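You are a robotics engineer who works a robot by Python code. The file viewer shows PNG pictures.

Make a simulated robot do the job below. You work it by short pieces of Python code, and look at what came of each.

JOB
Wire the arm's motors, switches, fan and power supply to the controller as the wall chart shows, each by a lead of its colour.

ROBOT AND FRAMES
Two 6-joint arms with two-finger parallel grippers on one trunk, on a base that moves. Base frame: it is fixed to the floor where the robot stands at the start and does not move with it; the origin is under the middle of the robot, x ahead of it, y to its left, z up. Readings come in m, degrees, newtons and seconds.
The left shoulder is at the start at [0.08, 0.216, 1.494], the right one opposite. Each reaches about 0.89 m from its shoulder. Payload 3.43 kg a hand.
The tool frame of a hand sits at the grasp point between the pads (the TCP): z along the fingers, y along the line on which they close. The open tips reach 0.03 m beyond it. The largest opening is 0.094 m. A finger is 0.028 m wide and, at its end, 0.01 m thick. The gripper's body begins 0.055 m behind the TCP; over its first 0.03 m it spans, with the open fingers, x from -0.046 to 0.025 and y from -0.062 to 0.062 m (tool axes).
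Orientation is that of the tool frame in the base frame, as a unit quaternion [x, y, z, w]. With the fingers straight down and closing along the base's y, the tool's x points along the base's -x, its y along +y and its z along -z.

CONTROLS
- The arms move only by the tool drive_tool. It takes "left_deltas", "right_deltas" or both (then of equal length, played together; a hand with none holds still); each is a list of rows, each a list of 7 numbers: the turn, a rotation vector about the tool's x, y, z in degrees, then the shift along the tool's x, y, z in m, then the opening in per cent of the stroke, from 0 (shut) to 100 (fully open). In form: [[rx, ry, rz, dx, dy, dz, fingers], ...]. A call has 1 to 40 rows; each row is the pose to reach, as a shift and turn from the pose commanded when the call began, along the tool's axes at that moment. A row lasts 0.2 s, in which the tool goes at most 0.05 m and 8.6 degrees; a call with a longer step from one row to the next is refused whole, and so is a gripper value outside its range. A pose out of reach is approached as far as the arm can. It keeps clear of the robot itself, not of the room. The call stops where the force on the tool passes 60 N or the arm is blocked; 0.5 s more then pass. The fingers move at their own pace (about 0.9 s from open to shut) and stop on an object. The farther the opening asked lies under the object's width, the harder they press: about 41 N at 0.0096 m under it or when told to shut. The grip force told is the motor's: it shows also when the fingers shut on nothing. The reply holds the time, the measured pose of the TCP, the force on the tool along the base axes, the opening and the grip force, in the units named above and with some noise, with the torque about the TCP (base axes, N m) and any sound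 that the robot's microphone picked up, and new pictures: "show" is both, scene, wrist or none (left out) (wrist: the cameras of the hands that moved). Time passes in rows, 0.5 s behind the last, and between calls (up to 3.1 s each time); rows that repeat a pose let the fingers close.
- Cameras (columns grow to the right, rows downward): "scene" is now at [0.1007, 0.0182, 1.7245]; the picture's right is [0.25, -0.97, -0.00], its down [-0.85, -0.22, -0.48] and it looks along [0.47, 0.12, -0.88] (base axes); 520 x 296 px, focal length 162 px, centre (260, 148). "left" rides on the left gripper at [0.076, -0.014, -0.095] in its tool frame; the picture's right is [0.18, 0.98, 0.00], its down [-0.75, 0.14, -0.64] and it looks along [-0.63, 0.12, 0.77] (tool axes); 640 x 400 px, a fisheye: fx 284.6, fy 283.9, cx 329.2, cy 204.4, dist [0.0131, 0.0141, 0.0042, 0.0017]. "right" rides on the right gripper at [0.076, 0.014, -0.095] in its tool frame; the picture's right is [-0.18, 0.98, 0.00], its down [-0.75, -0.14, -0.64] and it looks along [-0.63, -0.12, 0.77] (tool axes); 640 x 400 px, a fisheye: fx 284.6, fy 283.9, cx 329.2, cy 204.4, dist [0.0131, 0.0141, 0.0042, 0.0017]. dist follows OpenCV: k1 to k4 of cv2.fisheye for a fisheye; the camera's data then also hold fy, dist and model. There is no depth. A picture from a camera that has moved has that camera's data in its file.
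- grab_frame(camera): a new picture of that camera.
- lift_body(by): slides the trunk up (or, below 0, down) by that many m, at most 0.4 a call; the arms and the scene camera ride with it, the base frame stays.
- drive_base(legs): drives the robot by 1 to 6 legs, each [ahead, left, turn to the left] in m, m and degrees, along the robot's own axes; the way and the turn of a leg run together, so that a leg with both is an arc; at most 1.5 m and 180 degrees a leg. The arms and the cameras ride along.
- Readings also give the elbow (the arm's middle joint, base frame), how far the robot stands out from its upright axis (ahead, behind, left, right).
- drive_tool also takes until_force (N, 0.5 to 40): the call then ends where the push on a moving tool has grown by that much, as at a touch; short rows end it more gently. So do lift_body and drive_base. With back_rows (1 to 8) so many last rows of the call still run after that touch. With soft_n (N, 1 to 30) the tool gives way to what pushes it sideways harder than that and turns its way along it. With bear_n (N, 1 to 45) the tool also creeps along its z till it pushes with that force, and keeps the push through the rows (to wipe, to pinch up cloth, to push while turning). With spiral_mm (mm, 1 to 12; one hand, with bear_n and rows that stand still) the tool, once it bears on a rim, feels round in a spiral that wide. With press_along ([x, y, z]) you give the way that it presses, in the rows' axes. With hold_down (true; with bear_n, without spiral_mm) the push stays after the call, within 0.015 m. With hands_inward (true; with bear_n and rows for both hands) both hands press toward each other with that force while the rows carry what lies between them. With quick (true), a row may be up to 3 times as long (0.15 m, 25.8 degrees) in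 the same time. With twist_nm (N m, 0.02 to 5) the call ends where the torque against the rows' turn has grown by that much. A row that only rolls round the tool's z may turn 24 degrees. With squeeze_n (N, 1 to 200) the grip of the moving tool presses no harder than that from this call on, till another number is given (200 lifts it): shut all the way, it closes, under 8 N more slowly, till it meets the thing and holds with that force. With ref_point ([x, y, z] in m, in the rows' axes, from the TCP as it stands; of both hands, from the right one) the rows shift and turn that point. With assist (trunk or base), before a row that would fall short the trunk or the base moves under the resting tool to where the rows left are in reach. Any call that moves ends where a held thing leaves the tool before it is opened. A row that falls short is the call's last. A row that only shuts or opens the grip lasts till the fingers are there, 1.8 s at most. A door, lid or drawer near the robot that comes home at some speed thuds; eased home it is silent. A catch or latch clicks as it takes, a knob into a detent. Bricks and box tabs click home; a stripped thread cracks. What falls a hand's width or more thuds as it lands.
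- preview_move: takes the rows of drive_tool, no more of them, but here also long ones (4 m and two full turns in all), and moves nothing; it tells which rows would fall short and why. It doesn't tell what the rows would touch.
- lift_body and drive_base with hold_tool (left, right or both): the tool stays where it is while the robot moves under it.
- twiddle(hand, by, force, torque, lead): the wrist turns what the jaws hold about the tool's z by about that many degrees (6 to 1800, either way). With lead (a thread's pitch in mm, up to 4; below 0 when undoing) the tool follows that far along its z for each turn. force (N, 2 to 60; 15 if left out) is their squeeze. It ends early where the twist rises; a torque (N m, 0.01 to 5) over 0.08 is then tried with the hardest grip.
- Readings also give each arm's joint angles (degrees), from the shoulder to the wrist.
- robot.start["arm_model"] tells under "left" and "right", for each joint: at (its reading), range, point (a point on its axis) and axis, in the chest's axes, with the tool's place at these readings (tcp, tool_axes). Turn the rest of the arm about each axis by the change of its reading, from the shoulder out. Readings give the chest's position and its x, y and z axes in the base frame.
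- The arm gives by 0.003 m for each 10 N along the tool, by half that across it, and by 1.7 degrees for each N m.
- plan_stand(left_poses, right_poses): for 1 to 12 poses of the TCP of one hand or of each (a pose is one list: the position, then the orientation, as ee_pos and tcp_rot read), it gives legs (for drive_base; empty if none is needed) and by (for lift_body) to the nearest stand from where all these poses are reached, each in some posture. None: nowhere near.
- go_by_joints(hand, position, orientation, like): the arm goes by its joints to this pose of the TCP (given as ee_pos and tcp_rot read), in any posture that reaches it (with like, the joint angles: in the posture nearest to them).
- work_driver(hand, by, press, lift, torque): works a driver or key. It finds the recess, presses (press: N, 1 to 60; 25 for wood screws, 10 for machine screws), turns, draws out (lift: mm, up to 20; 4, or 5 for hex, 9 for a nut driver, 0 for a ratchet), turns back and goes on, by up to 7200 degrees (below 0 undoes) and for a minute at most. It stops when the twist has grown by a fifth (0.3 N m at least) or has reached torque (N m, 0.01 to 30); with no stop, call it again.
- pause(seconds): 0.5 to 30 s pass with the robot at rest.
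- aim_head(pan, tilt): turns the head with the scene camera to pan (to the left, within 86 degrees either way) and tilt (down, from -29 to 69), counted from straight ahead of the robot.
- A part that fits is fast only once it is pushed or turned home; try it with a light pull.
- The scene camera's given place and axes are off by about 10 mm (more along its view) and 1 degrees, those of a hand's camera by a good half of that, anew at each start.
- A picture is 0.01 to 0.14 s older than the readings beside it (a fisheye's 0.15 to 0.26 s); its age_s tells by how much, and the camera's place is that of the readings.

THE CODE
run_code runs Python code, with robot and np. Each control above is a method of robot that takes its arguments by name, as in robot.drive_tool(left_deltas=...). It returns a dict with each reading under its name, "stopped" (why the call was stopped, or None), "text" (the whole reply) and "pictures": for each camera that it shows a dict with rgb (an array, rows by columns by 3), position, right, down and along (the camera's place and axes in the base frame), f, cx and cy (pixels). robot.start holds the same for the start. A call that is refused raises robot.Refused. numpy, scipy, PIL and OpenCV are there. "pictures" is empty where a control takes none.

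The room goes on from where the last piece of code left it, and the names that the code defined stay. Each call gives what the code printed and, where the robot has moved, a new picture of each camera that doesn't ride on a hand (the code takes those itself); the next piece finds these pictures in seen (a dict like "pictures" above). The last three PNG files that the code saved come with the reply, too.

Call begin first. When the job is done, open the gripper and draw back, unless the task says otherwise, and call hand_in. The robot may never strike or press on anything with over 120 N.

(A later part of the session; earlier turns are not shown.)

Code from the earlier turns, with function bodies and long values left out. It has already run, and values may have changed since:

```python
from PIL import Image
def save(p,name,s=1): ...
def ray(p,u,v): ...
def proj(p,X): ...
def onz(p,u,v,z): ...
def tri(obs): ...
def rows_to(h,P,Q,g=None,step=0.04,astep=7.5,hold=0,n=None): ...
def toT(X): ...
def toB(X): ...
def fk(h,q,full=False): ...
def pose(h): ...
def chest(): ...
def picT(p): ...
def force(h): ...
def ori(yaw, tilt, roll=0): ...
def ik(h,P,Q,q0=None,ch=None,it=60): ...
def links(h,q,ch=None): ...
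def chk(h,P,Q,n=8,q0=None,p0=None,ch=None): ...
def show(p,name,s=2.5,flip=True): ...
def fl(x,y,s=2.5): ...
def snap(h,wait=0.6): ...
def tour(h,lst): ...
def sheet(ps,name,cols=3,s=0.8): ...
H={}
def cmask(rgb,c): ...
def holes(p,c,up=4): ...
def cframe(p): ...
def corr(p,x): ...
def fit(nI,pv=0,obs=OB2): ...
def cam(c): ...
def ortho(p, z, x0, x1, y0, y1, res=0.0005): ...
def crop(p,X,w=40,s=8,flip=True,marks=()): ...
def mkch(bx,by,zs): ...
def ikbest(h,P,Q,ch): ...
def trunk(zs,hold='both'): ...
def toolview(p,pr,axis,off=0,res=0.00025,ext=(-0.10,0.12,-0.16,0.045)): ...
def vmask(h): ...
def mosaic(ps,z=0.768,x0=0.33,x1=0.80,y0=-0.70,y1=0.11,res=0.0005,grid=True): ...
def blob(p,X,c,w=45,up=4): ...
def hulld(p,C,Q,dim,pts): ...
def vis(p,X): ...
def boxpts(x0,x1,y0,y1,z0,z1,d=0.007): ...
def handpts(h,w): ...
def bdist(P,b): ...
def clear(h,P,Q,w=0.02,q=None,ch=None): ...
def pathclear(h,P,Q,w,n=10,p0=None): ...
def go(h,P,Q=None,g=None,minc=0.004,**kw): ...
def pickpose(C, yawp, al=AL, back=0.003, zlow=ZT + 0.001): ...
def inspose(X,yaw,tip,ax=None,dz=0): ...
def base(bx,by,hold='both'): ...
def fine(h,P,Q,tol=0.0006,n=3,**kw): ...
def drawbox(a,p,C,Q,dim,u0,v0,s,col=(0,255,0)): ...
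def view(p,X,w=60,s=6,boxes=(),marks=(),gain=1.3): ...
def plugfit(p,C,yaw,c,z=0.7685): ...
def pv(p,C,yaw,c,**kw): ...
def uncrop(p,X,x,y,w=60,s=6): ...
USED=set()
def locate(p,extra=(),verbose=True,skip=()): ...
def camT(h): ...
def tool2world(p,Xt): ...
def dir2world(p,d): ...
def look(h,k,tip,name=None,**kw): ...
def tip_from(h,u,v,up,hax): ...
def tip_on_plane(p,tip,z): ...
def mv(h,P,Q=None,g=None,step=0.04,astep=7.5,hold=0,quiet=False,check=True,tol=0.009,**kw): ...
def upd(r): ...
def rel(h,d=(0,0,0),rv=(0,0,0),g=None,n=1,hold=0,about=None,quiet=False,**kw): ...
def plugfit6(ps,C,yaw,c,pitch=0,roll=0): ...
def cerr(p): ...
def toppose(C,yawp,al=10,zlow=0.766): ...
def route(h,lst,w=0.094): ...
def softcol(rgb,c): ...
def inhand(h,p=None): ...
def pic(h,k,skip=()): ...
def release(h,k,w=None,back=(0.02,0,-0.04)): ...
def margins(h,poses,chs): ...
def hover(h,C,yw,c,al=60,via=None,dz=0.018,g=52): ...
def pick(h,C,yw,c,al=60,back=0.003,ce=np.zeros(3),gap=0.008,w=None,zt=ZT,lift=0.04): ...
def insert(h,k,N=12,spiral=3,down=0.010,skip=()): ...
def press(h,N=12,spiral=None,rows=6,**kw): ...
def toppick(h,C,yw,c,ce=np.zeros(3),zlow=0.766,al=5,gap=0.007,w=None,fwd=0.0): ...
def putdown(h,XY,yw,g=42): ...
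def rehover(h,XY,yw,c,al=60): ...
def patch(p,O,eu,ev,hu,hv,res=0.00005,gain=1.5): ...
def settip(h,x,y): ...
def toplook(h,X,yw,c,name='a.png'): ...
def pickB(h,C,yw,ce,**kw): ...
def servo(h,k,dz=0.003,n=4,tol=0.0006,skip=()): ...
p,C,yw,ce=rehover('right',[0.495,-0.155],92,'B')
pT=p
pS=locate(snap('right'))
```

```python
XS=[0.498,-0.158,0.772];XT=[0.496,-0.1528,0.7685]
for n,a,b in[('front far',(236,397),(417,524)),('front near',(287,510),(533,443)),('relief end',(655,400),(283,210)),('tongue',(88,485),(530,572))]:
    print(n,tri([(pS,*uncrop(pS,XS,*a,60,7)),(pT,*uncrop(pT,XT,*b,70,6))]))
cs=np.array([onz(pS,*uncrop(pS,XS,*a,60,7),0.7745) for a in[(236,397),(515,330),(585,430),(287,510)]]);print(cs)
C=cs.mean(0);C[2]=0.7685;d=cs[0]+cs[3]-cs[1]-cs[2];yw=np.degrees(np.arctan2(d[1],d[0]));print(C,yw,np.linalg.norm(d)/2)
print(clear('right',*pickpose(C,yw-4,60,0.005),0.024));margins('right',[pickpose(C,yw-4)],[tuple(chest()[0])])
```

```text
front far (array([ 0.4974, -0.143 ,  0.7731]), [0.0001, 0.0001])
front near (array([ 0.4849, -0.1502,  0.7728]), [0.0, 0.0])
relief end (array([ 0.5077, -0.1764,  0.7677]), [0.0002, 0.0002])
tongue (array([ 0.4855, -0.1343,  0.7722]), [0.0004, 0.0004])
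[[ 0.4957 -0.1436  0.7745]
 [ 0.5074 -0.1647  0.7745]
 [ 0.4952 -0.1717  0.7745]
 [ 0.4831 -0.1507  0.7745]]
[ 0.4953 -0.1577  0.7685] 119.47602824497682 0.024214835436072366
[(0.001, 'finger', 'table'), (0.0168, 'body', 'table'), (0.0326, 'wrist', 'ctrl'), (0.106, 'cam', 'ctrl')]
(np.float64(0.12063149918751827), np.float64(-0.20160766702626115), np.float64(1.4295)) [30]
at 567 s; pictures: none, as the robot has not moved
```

```python
C=np.array([0.4968,-0.157,0.7685]);Pp,Qp=pickpose(C,117,60,0.005)
go('right',[0.49,-0.18,0.865],ori(-30,-10),g=55,quiet=True)
go('right',Pp+[0,0,0.024],Qp,quiet=True)
p=locate(snap('right'));ce=cerr(p);im=pv(p,C,119.5,'B',w=60,s=6)
Hd=pickB('right',C,117,ce)
im0=inhand('right')
trunk(1.39)
go('right',*inspose([0.56,-0.25,0.85],-10,Hd['tip'],Hd['ax']),astep=6,quiet=True)
go('right',*inspose([0.645,-0.26,0.83],0.6,Hd['tip'],Hd['ax']),step=0.025,quiet=True)
go('right',*inspose(H['P3'],0.6,Hd['tip'],Hd['ax'],dz=0.02),step=0.01,until_force=5)
p=snap('right');show(p,'b.png',2)
Image.fromarray(np.hstack([im,inhand('right',p)])).save('a.png')
```

```text
locate ['P3'] shift [-0.8 -0.7 -0.5] rot [-0.01 -0.05  0.05] res 0.01
right at [ 0.5047 -0.175   0.786 ] err 0.0027 0.57 F [0.  0.4 1.4] w 0.0233 stopped in row 9 (right hand): the force on the tool changed by as muc
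corner z 0.759
right moved [0.1 0.  0.3] F [0.4 0.  2.8] w 0.0146 
trunk None [ 0.1208 -0.2011  1.3919] [0.5408 0.3822 1.1667] [ 0.5038 -0.177   0.8266]
right at [ 0.628  -0.2181  0.8739] err 0.0026 0.17 F [0.9 1.4 0. ] w 0.0147
at 589 s; pictures: scene, b.png, a.png
```

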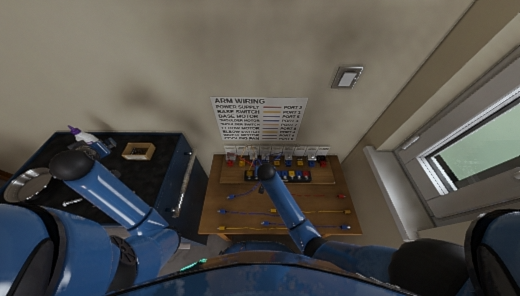

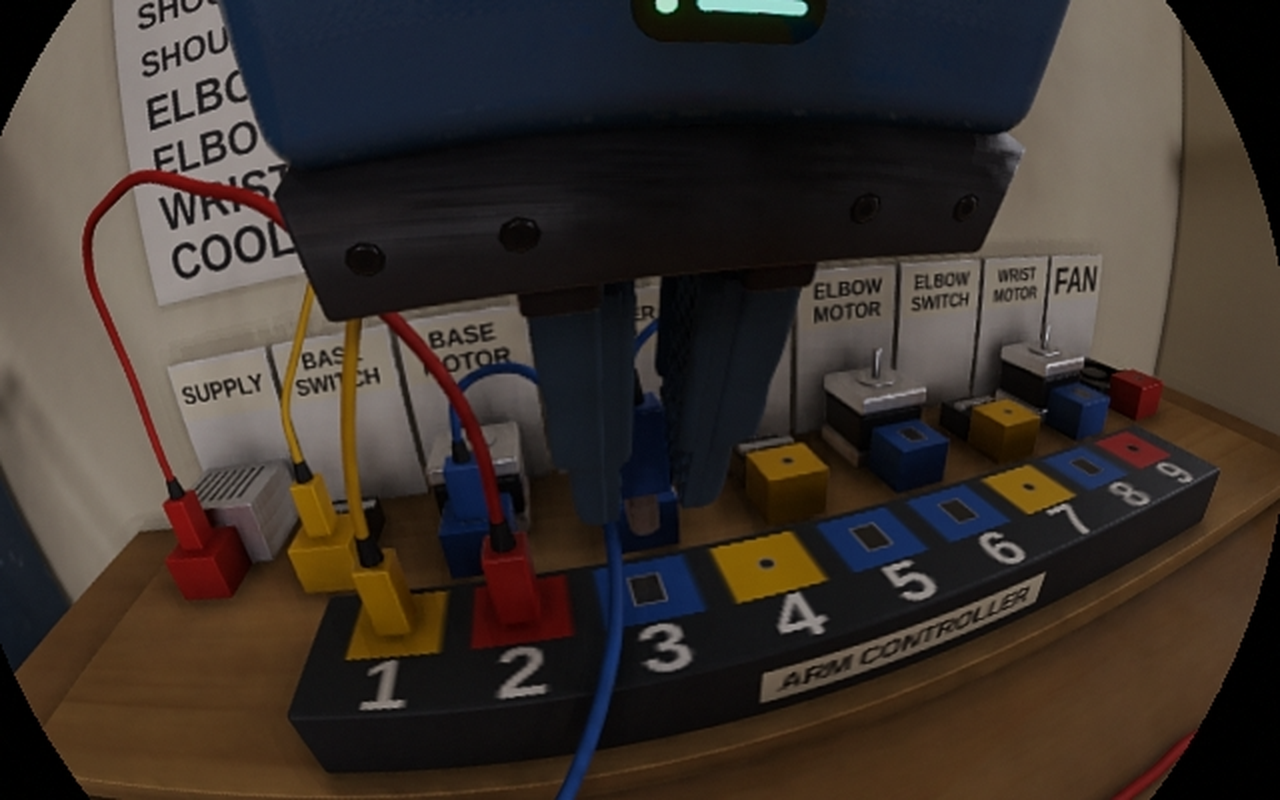

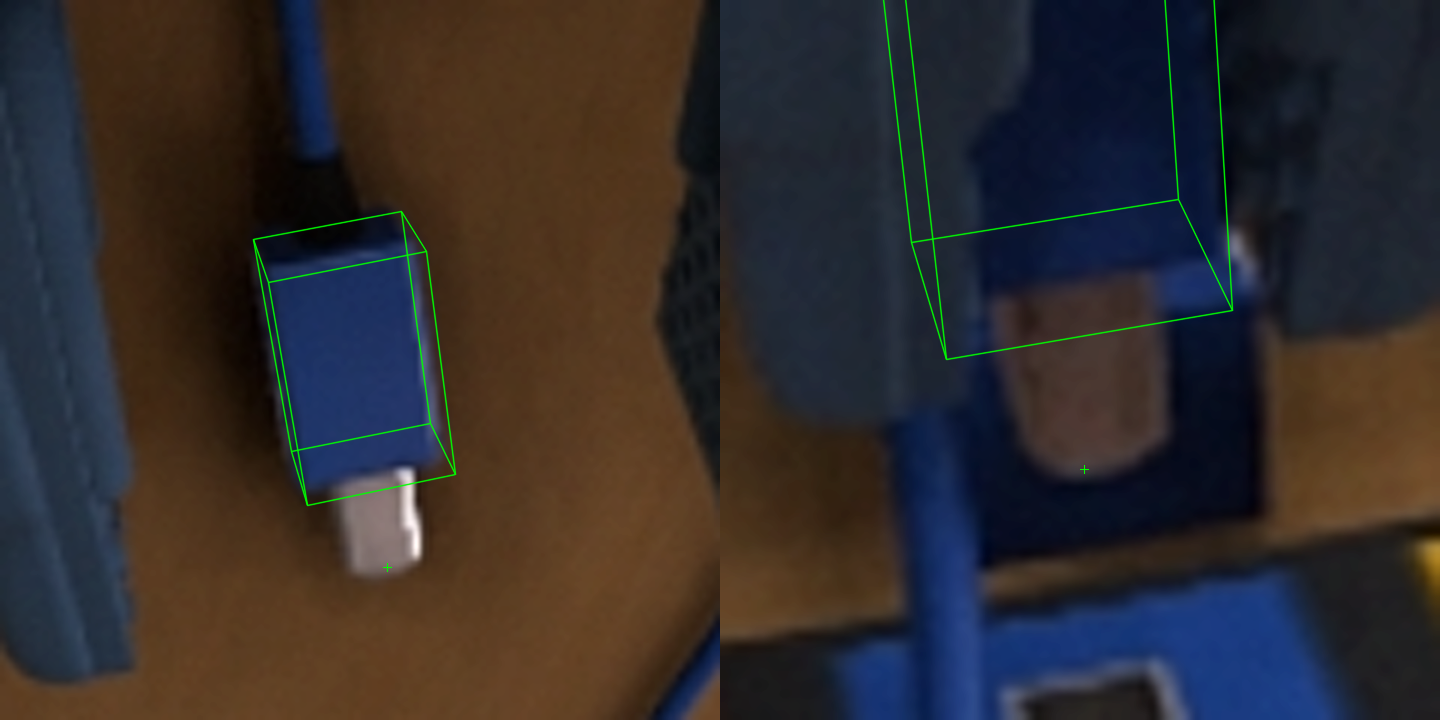

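```python
settip('right',378,477)
def tiltpose(X,yaw,Hd,extra,dz=0):
    Q=ori(yaw,np.degrees(np.arctan2(Hd['ax'][0],Hd['ax'][2]))+extra);return np.array(X)+[0,0,dz]-Q.apply(Hd['tip']),Q
X=H['P3']+[0,-0.035,0]
go('right',*tiltpose(X,0.6,Hd,0,0.02),step=0.01,quiet=True)
go('right',*tiltpose(X,0.6,Hd,16,0.005),step=0.005,astep=4,until_force=3)
p0=locate(snap('right'));print((tool2world(p0,Hd['tip'])-H['P3'])*1000)
go('right',*tiltpose(H['P3']+[0,0.004,0],0.6,Hd,16,0.004),step=0.005,until_force=3)
p1=locate(snap('right'),skip=['P3']);print((tool2world(p1,Hd['tip'])-H['P3'])*1000)
Image.fromarray(np.hstack([view(q,H['P3'],100,4,gain=1.6) for q in(p0,p1)])).save('a.png')
```

```text
tip [0.0056 0.0001 0.051 ]
right at [ 0.6148 -0.2522  0.8467] err 0.0025 0.24 F [-0.9  0.1 -0.3] w 0.0147 
locate ['P4', 'P7', 'P9', 'P3', 'P5', 'P6'] shift [-0.  -0.1  0.1] rot [ 0.   -0.05  0.13] res 0.12
[  1.0768 -33.9279   5.4424]
right at [ 0.614  -0.2155  0.8478] err 0.002 0.28 F [-0.2 -0.4  0.1] w 0.0147 
locate ['P4', 'P5', 'P6'] shift [-0.2 -1.1  0. ] rot [ 0.   -0.13  0.12] res 0.13
[0.0961 2.511  4.8226]
at 595 s; pictures: scene, a.png
```

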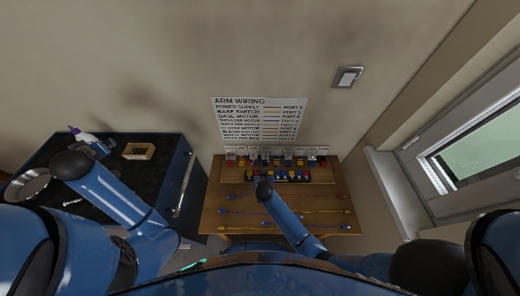

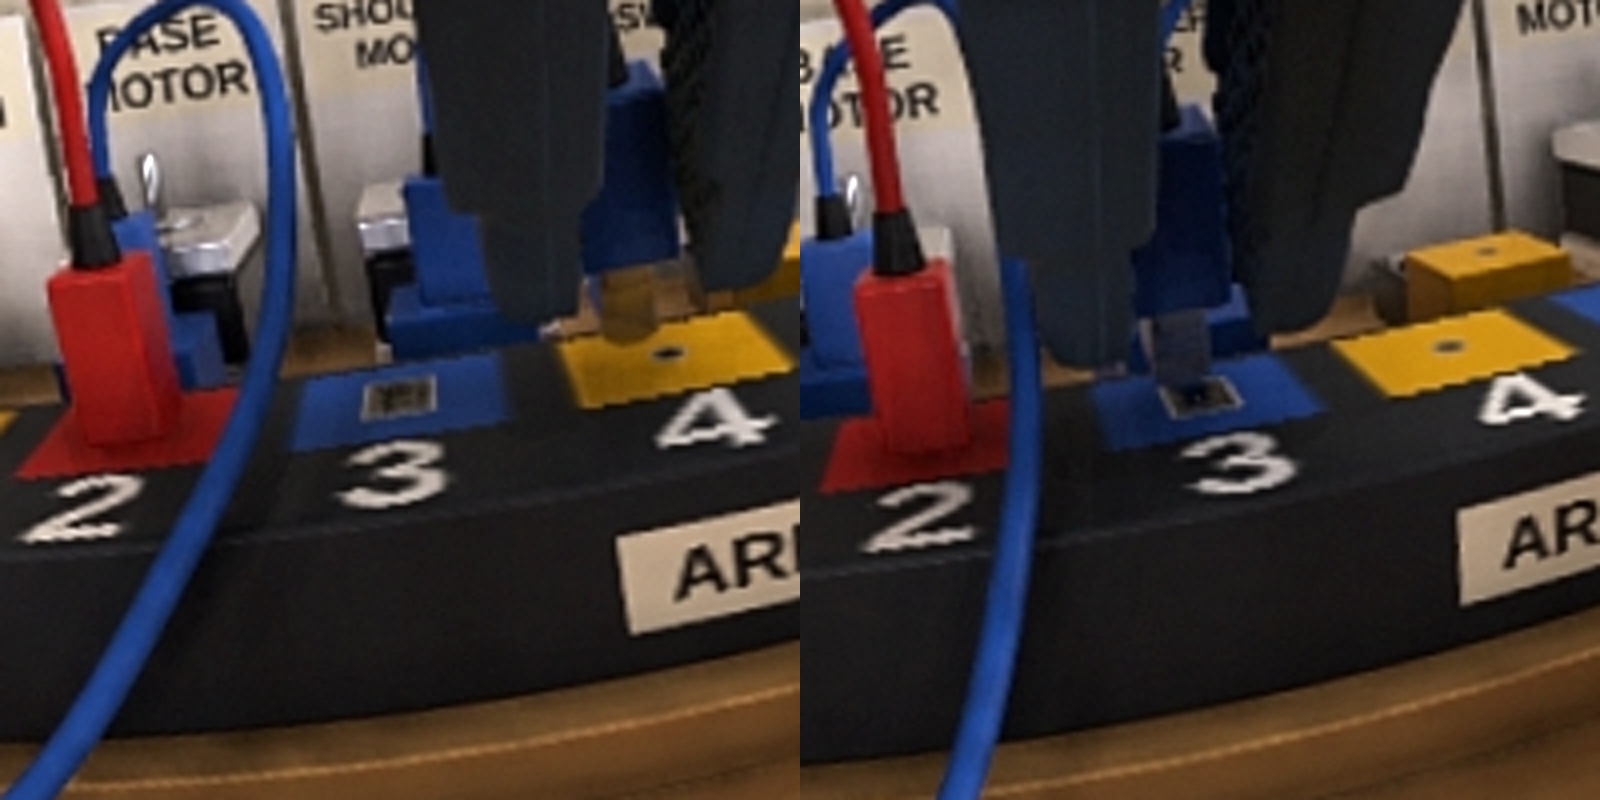

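```python
mv('right',*tiltpose(H['P3']+[0,0.002,0],0.6,Hd,8,0.0035),step=0.005,astep=3,until_force=3)
mv('right',*tiltpose(H['P3']+[0,0.001,0],0.6,Hd,0,0.0035),step=0.005,astep=3,until_force=3)
p1=locate(snap('right'),skip=['P3']);print((tool2world(p1,Hd['tip'])-H['P3'])*1000)
Image.fromarray(view(p1,H['P3'],100,4,gain=1.6)).save('a.png')
```

```text
right at [ 0.6179 -0.2172  0.8486] err 0.002 0.6 F [-1.3 -0.2 -0.2] w 0.0147 
right at [ 0.6268 -0.2182  0.8526] err 0.0007 0.12 F [-1.2  0.3  0.1] w 0.0147 
locate ['P4', 'D5', 'P7', 'P5', 'P6', 'D6', 'P8'] shift [-0.2 -0.8  0.1] rot [ 0.08 -0.1   0.07] res 0.55
[0.8772 0.3418 3.2932]
at 597 s; pictures: scene, a.png
```

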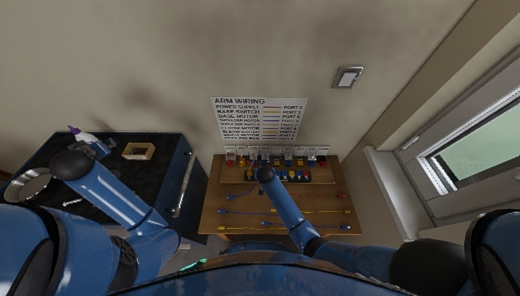

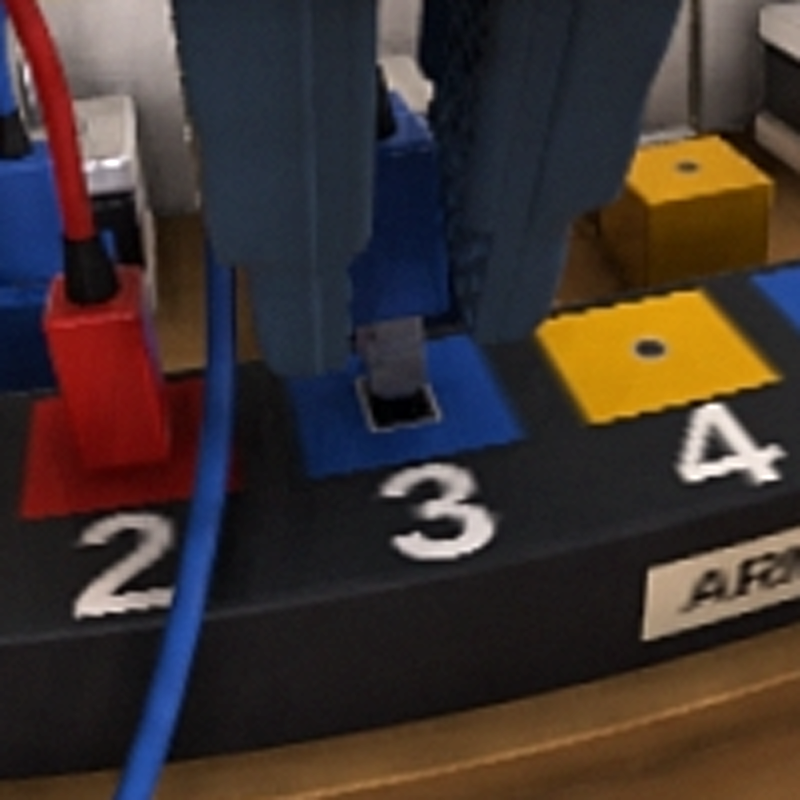

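```python
ok,e=insert('right','P3',N=14,spiral=2,skip=['P3'])
if ok:
    rel('right',g=23,hold=3);USED.add('P3')
    rel('right',[-0.02,0,0.03],n=4,until_force=5)
    rel('right',[-0.05,-0.005,0.03],n=4,until_force=5)
    go('right',[0.52,-0.28,0.92],ori(0,20))
    rel('right',g=100,hold=2,quiet=True)
    go('right',[0.54,-0.45,0.95],ori(0,30),quiet=True)
    pA=locate(snap('right'));show(pA,'b.png',2)
```

```text
locate ['P4', 'D5', 'P7', 'P5', 'P6', 'D6', 'P8'] shift [-1.7 -1.   0.9] rot [0.06 0.16 0.16] res 0.28
  tip-hole [-0.4  0.9  4.2]
  tip-hole [ 1.6 -0.4  3.3]
  tip-hole [-0.2 -0.3  2.5]
tip-hole [-0.3 -0.3  2.7]
right moved [ 0.  -1.1 -2.3] F [-1.  -0.6 -0.3] w 0.0147 stopped in row 5 (right hand): the force on the tool changed by as muc
tip-hole [-0.6 -0.9 -0.6]
   >> heard: snap
press moved [ -2.9   0.4 -12.8] F [-1.7 -0.5  0.5] w 0.0147 stopped in row 6 (right hand): it sank and bears again, or is held from two sides; the com
tip-hole [  0.    0.  -12.8]
SNAP
right moved [ 0.4 -0.2 -1.4] F [ 0.8 -0.3  0.4] w 0.0219 
right moved [-20.2   0.1  29.2] F [-0.1 -0.1  0. ] w 0.0219 
right moved [-49.7  -4.4  30.2] F [ 0.2 -0.1  0.8] w 0.0219 
right at [ 0.52   -0.281   0.9221] err 0.0023 0.37 F [ 0.1  0.2 -0.1] w 0.0219 
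locate ['P7', 'P9', 'P5', 'P6', 'P8'] shift [-0.5  0.  -0.1] rot [0.07 0.01 0.08] res 0.1
at 617 s; pictures: scene, a.png, b.png
```

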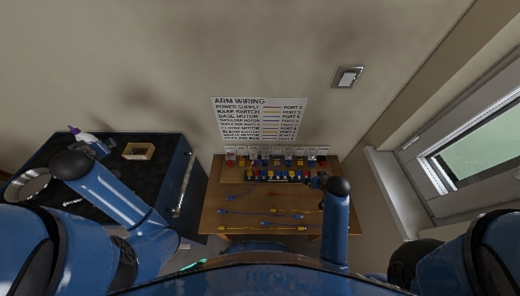

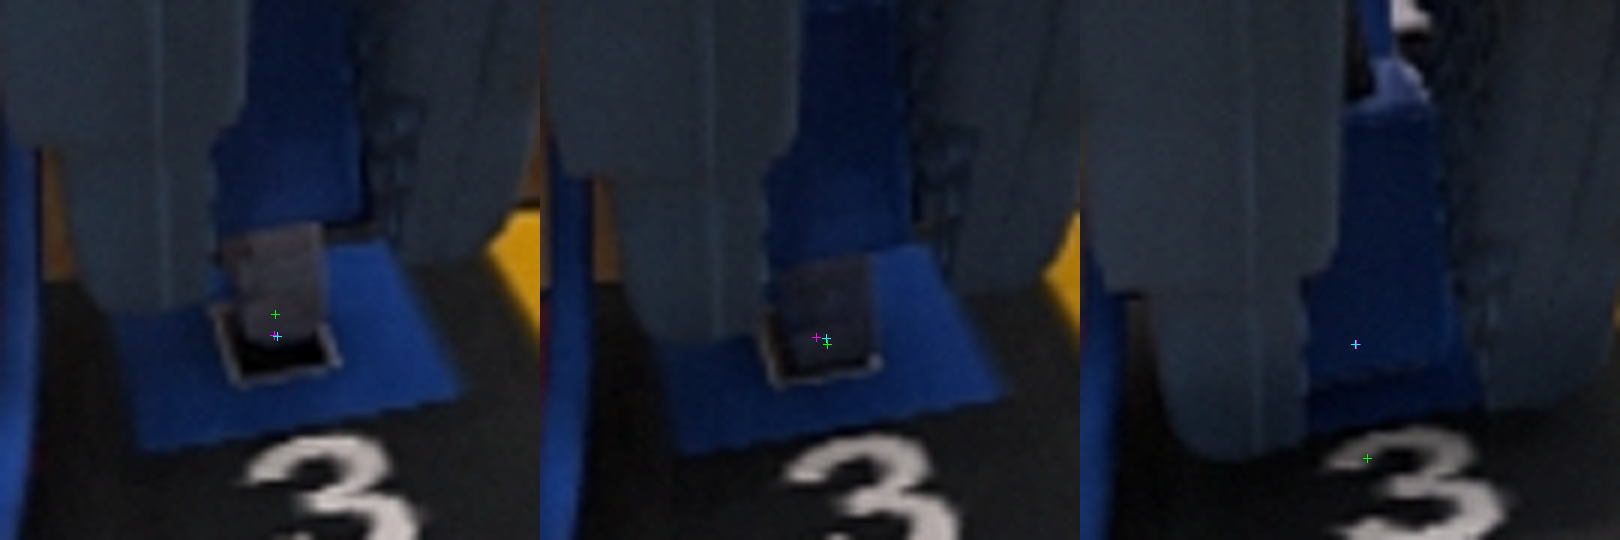

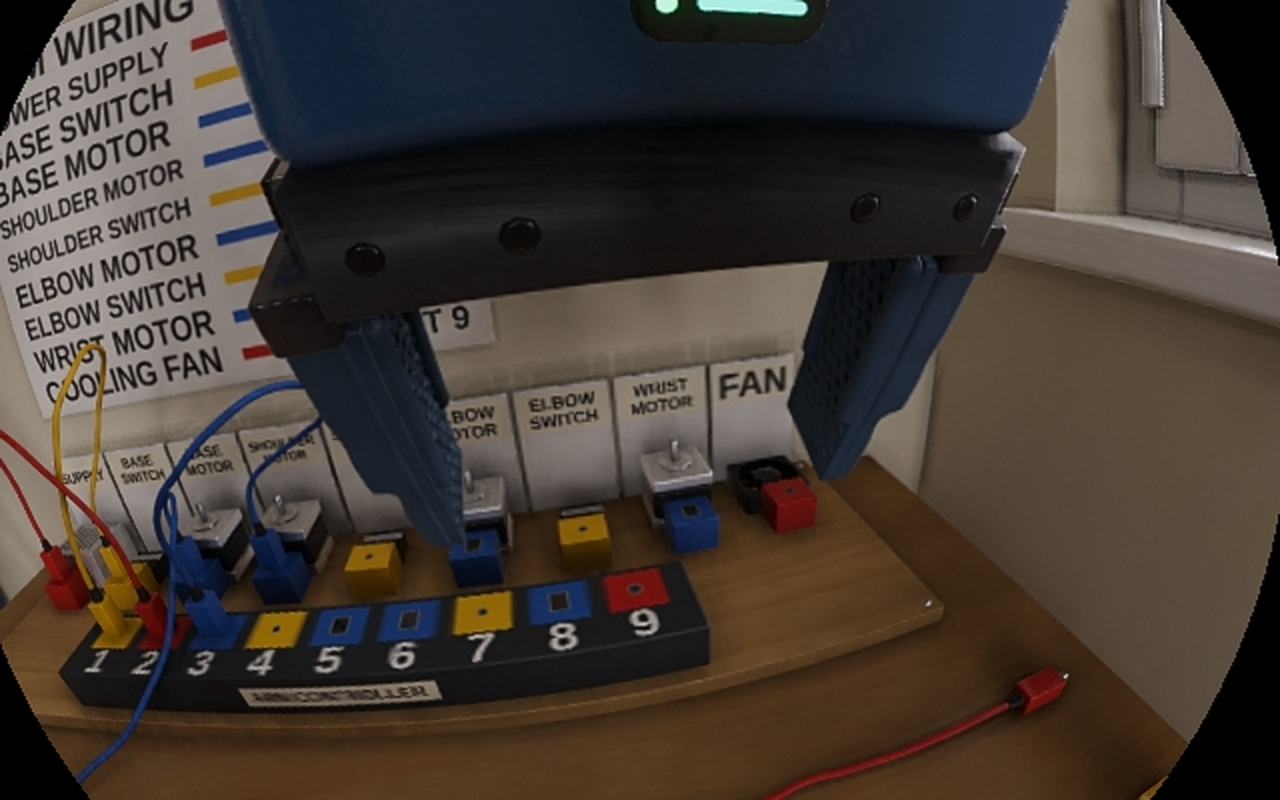

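```python
def corners(p,C,yw,c):
    return pv(p,C,yw,c,w=60,s=7,gain=1.6)
X=onz(pT,*fl(581,675,2),0.7685);Ca,ya=plugfit(pT,X,103,'B')
p,C,yw,ce=hover('right',Ca,ya,'B',via=[([0.50,-0.30,0.92],ori(0,15)),([0.49,-0.16,0.89],ori(-45,-10))],g=55)
```

```text
plug [ 0.5205 -0.0498  0.7685] 98.9 res 0.76
no holes
plug [ 0.5162 -0.0423  0.7685] 109.7 res 0.8
ce [-0.     -0.0005 -0.0004]
at 624 s; pictures: scene, a.png
```

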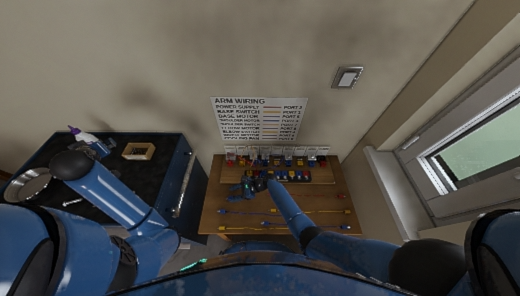

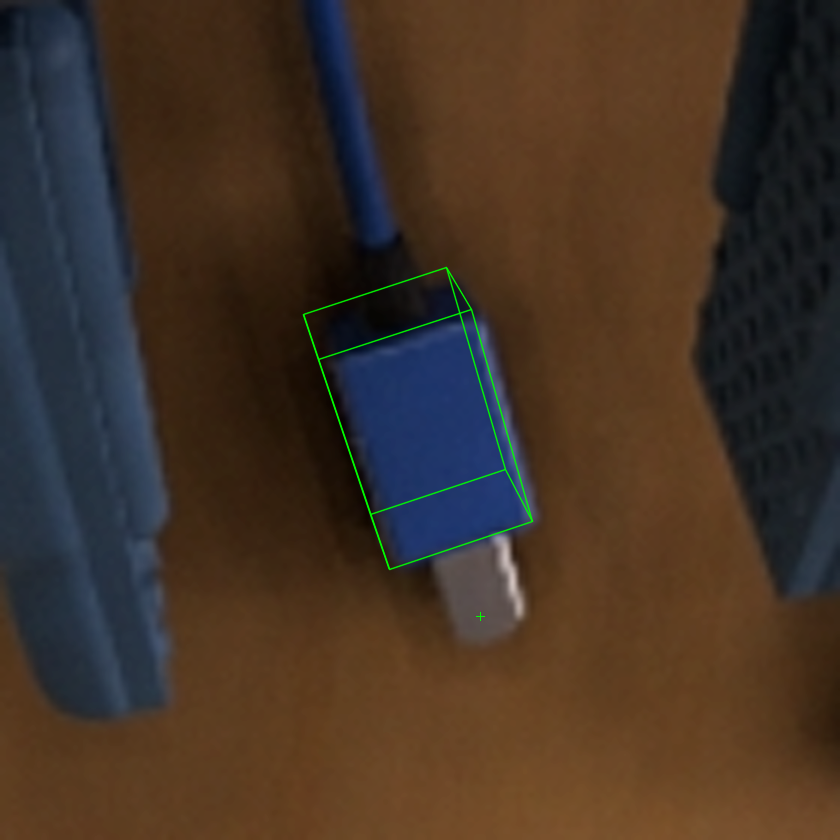

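```python
Hd=pickB('right',[0.5155,-0.0423],105,ce)
im0=inhand('right')
go('right',*inspose([0.55,-0.20,0.85],-10,Hd['tip'],Hd['ax']),astep=6,quiet=True)
go('right',*inspose([0.60,-0.30,0.84],0.6,Hd['tip'],Hd['ax']),step=0.02,until_force=5)
go('right',*inspose(H['P5'],0.6,Hd['tip'],Hd['ax'],dz=0.02),step=0.01,until_force=5)
p=snap('right');show(p,'b.png',2)
Image.fromarray(np.hstack([im0,inhand('right',p)])).save('a.png')
```

```text
right at [ 0.5209 -0.0674  0.7875] err 0.0039 0.19 F [0.5 1.3 0.7] w 0.024 stopped in row 9 (right hand): the force on the tool changed by as muc
corner z 0.7604
right moved [0.1 0.  0.1] F [ 0.5 -0.2  2.6] w 0.0147 
right at [ 0.5796 -0.301   0.8919] err 0.0018 0.45 F [ 0.   0.  -0.6] w 0.0147 
right at [ 0.6267 -0.2975  0.8714] err 0.0021 0.27 F [ 0.4 -0.  -0.4] w 0.0147
at 644 s; pictures: scene, b.png, a.png
```

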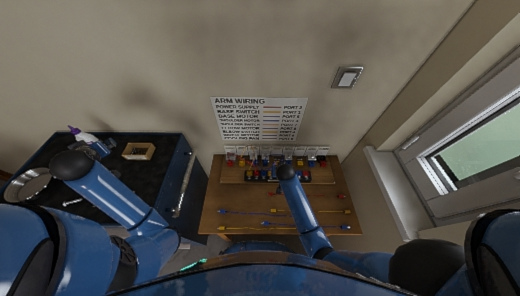

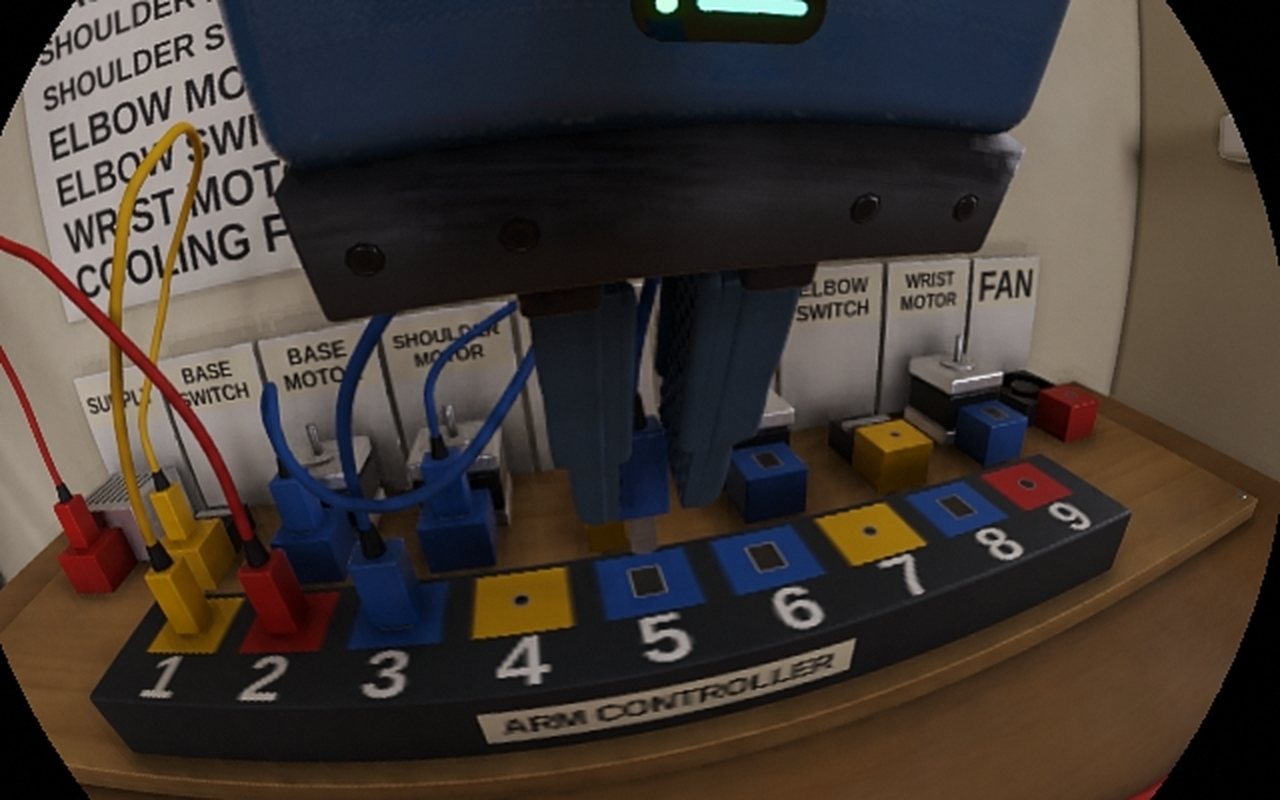

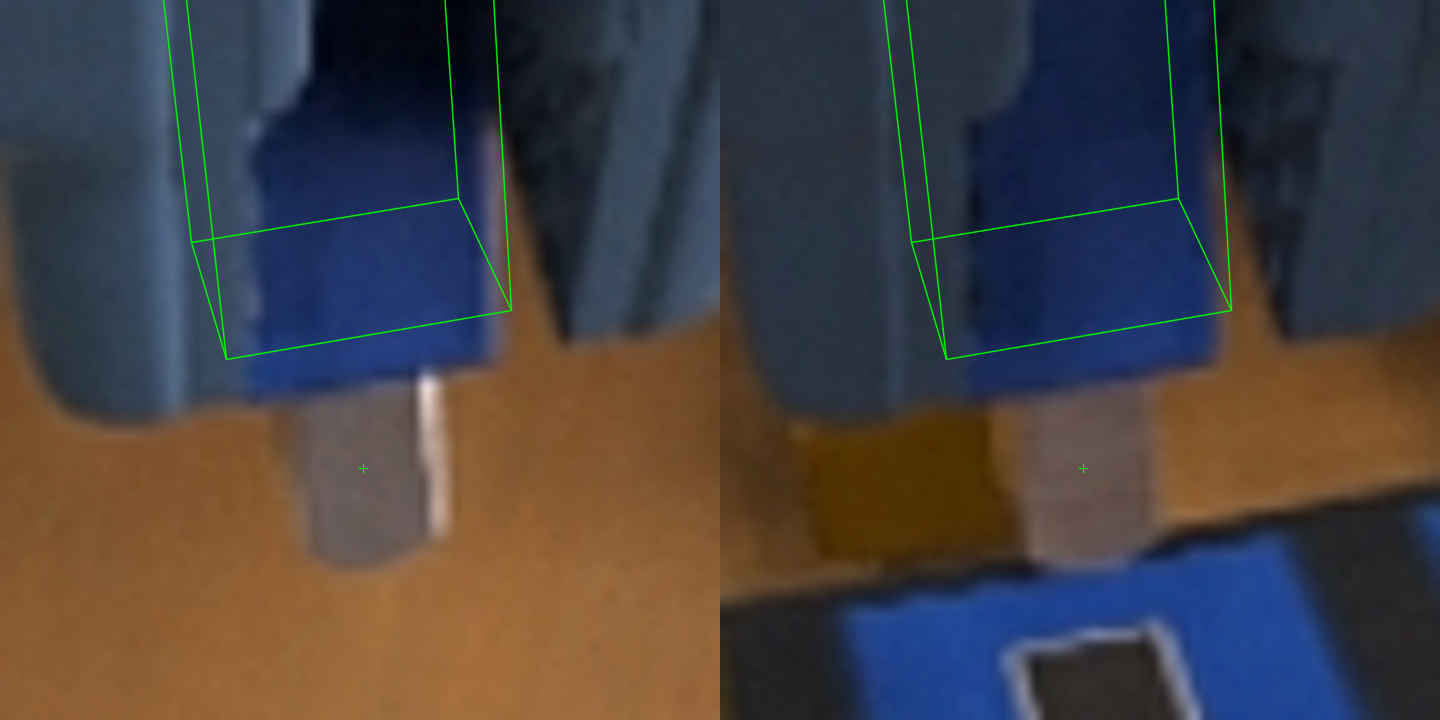

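```python
settip('right',374,569)
ok,e=insert('right','P5',N=14,spiral=2)
if ok:
    rel('right',g=24,hold=3);USED.add('P5')
    rel('right',[-0.02,0,0.025],n=4,until_force=5)
    rel('right',[-0.06,-0.005,0.02],n=4,until_force=5)
    go('right',[0.50,-0.30,0.90],ori(0,38))
    rel('right',g=100,hold=2,quiet=True)
    pA=locate(snap('right'))
    go('right',[0.54,-0.47,0.93],ori(-12,35),quiet=True)
    pB=locate(snap('right'));sheet([pA,pB],'b.png',1,2)
```

```text
tip [0.0087 0.0007 0.0568]
locate ['P4', 'P7', 'D7', 'P9', 'P5', 'P6', 'D6', 'P8'] shift [-2.3  0.   2.1] rot [ 0.02  0.   -0.01] res 0.15
  tip-hole [-1.1  1.1 16.2]
  tip-hole [ 0.1 -0.5  9. ]
  tip-hole [-0.3  0.2  3.1]
tip-hole [-0.4  0.3  3.2]
right moved [ 0.8 -0.1 -9.6] F [-0.4  0.3  3.6] w 0.0147 
tip-hole [ 0.1  0.2 -6. ]
   >> heard: snap
press moved [-1.8  0.8 -8. ] F [-0.7  0.4  2.8] w 0.0146 stopped in row 6 (right hand): it sank and bears again, or is held from two sides; the com
tip-hole [  0.1   0.3 -12.7]
SNAP
right moved [ 1.4 -0.3  0.3] F [-0.7 -1.   0.4] w 0.0228 
right moved [-19.7   1.   24.9] F [-0.1  0.1  0.7] w 0.0228 
right moved [-60.3  -5.3  21.2] F [ 0.3  0.1 -1. ] w 0.0228 
right at [ 0.5    -0.2999  0.9006] err 0.0006 0.21 F [ 0.1  0.2 -0.4] w 0.0228 
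locate ['P6'] shift [-0.1 -0.5  0.1] rot [-0.01 -0.07 -0.01] res 0.02
locate ['P4', 'P7', 'P9', 'P6', 'P8'] shift [-0.5  0.3  0.4] rot [-0.   -0.06  0.03] res 0.19
at 665 s; pictures: scene, a.png, b.png
```

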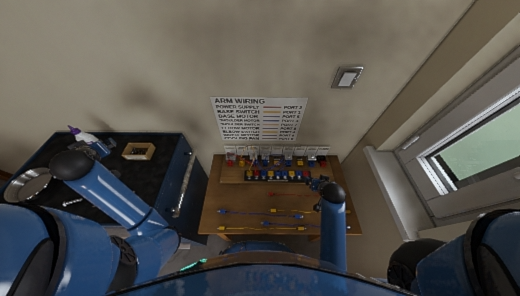

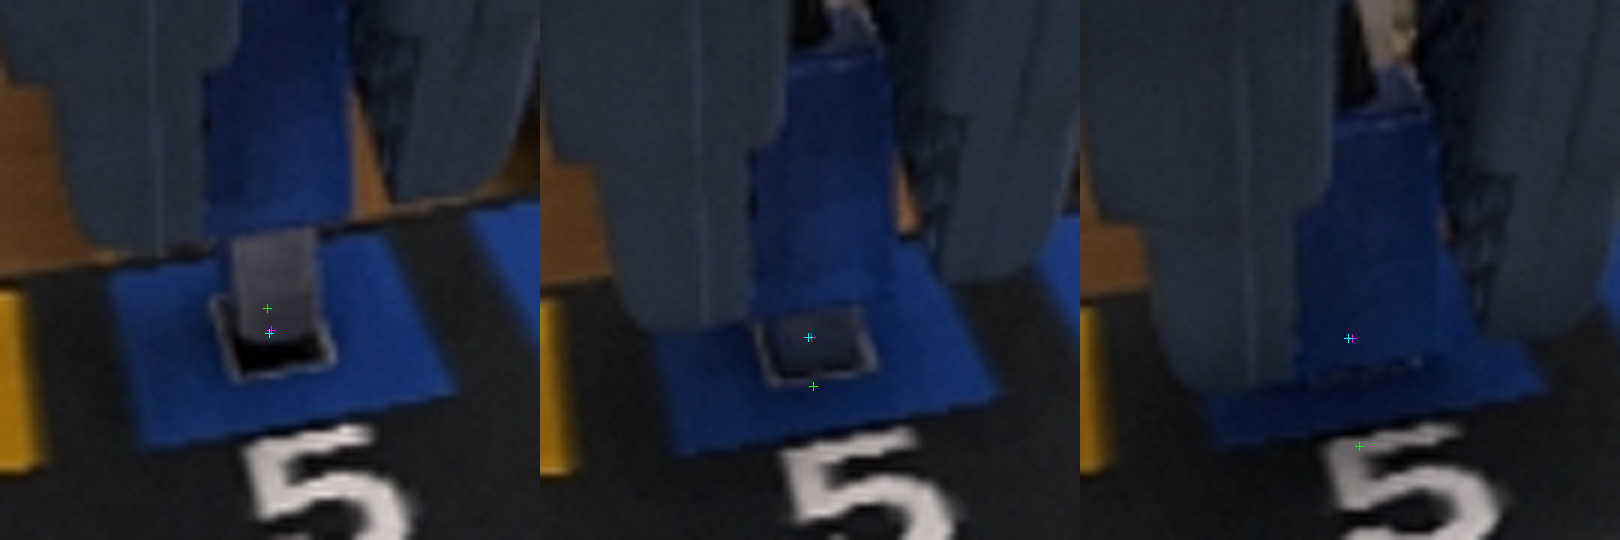

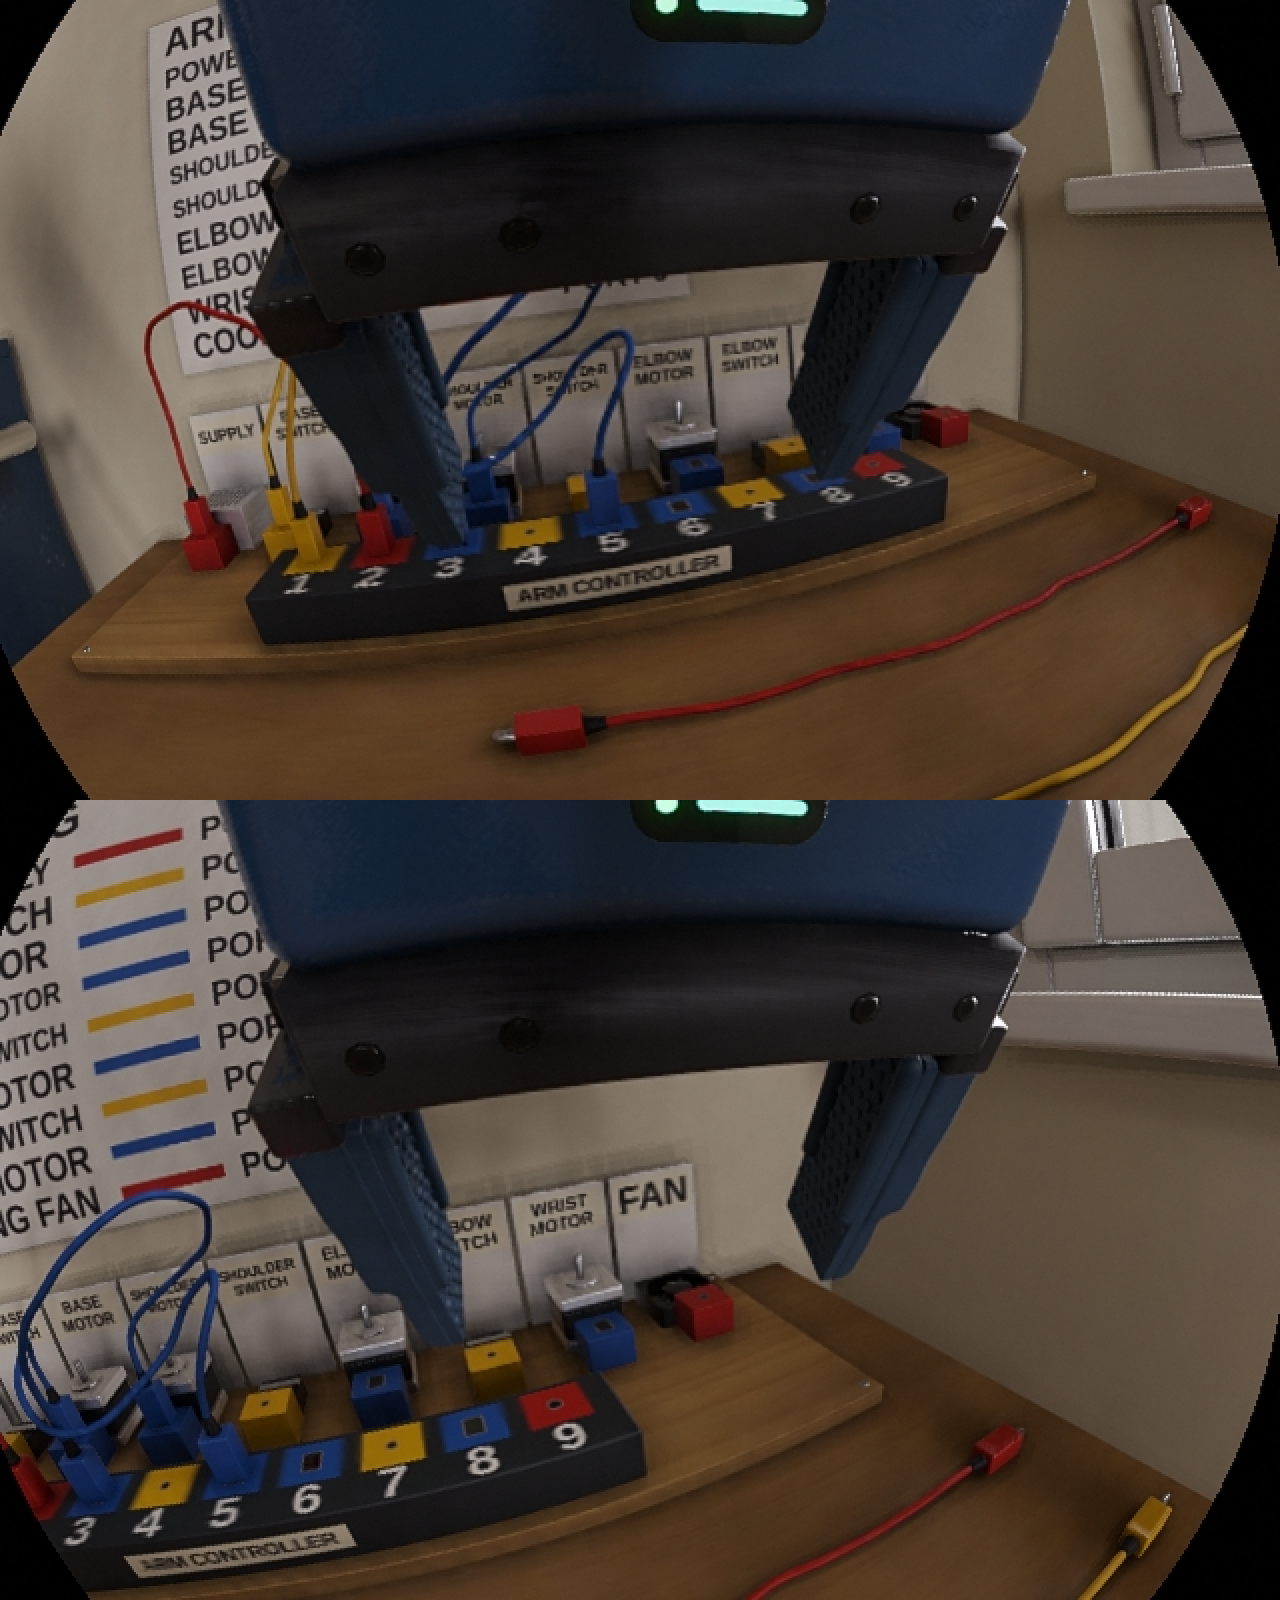

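```python
p,C,yw,ce=hover('right',[0.453,-0.27],91,'Y',via=[([0.50,-0.38,0.90],ori(-30,10)),([0.47,-0.32,0.87],ori(-70,-25))],g=52)
```

```text
locate ['P4'] shift [ 0.4 -0.3  0.3] rot [0.   0.05 0.02] res 0.01
plug [ 0.4534 -0.2708  0.7685] 90.5 res 1.88
ce [ 0.0012 -0.0002 -0.0012]
at 671 s; pictures: scene, a.png
```

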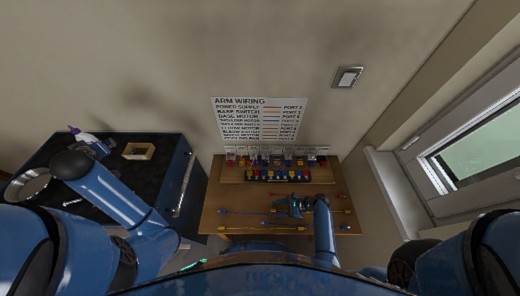

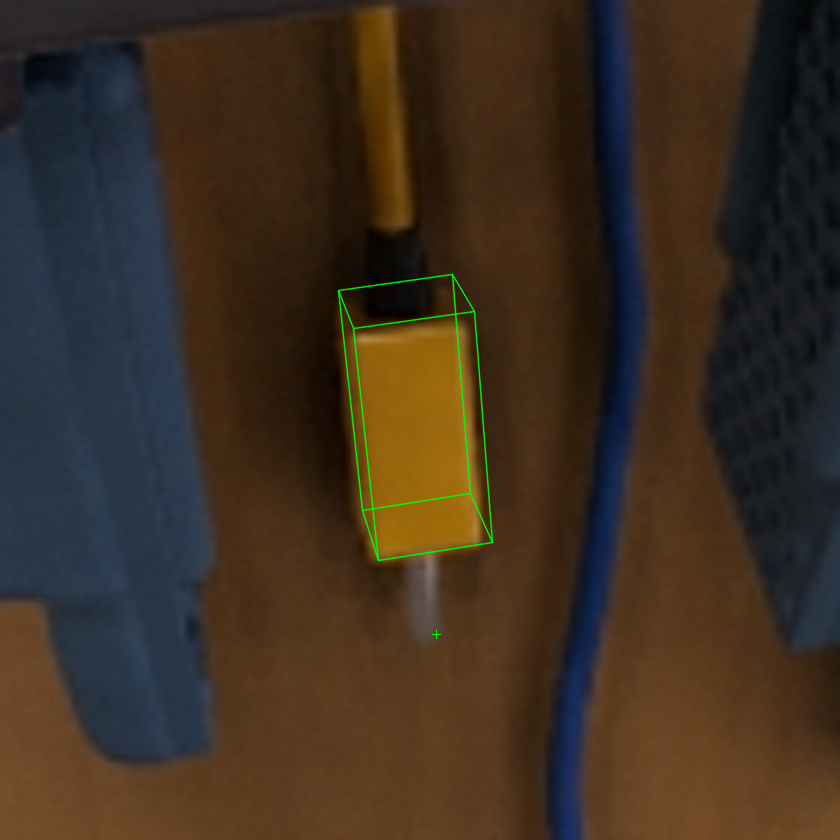

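```python
Hd=pick('right',np.array([0.4542,-0.2705,0.7685]),90,'Y',back=0.004,ce=ce,gap=0.007,lift=0.03)
im0=inhand('right')
P_,Q_=pose('right');go('right',[0.485,-0.15,P_[2]],Q_,step=0.03,quiet=True);go('right',[0.49,-0.01,P_[2]],Q_,step=0.03)
go('right',*inspose([0.54,-0.28,0.85],-10,Hd['tip'],Hd['ax']),astep=6,quiet=True)
go('right',*inspose([0.62,-0.40,0.84],15,Hd['tip'],Hd['ax']),step=0.025,quiet=True)
go('right',*inspose([0.716,-0.40,0.825],25,Hd['tip'],Hd['ax']),step=0.025,quiet=True)
go('right',*inspose(H['D5'],25,Hd['tip'],Hd['ax'],dz=0.02),step=0.01,until_force=5)
p=snap('right');show(p,'b.png',2)
Image.fromarray(np.hstack([im0,inhand('right',p)])).save('a.png')
```

```text
right at [ 0.4538 -0.2929  0.7864] err 0.002 0.26 F [ 0.7 -0.1  0.5] w 0.0186 stopped in row 9 (right hand): the force on the tool changed by as muc
corner z 0.7592
right moved [ 0.2 -0.1  0. ] F [ 0.2 -0.6  0.7] w 0.0108 
right at [ 0.4885 -0.0103  0.8175] err 0.0019 0.43 F [0.7 0.3 0.4] w 0.0108 
right at [ 0.6976 -0.3076  0.8668] err 0.0028 0.32 F [-0.1  0.2 -0.4] w 0.0107
at 695 s; pictures: scene, b.png, a.png
```

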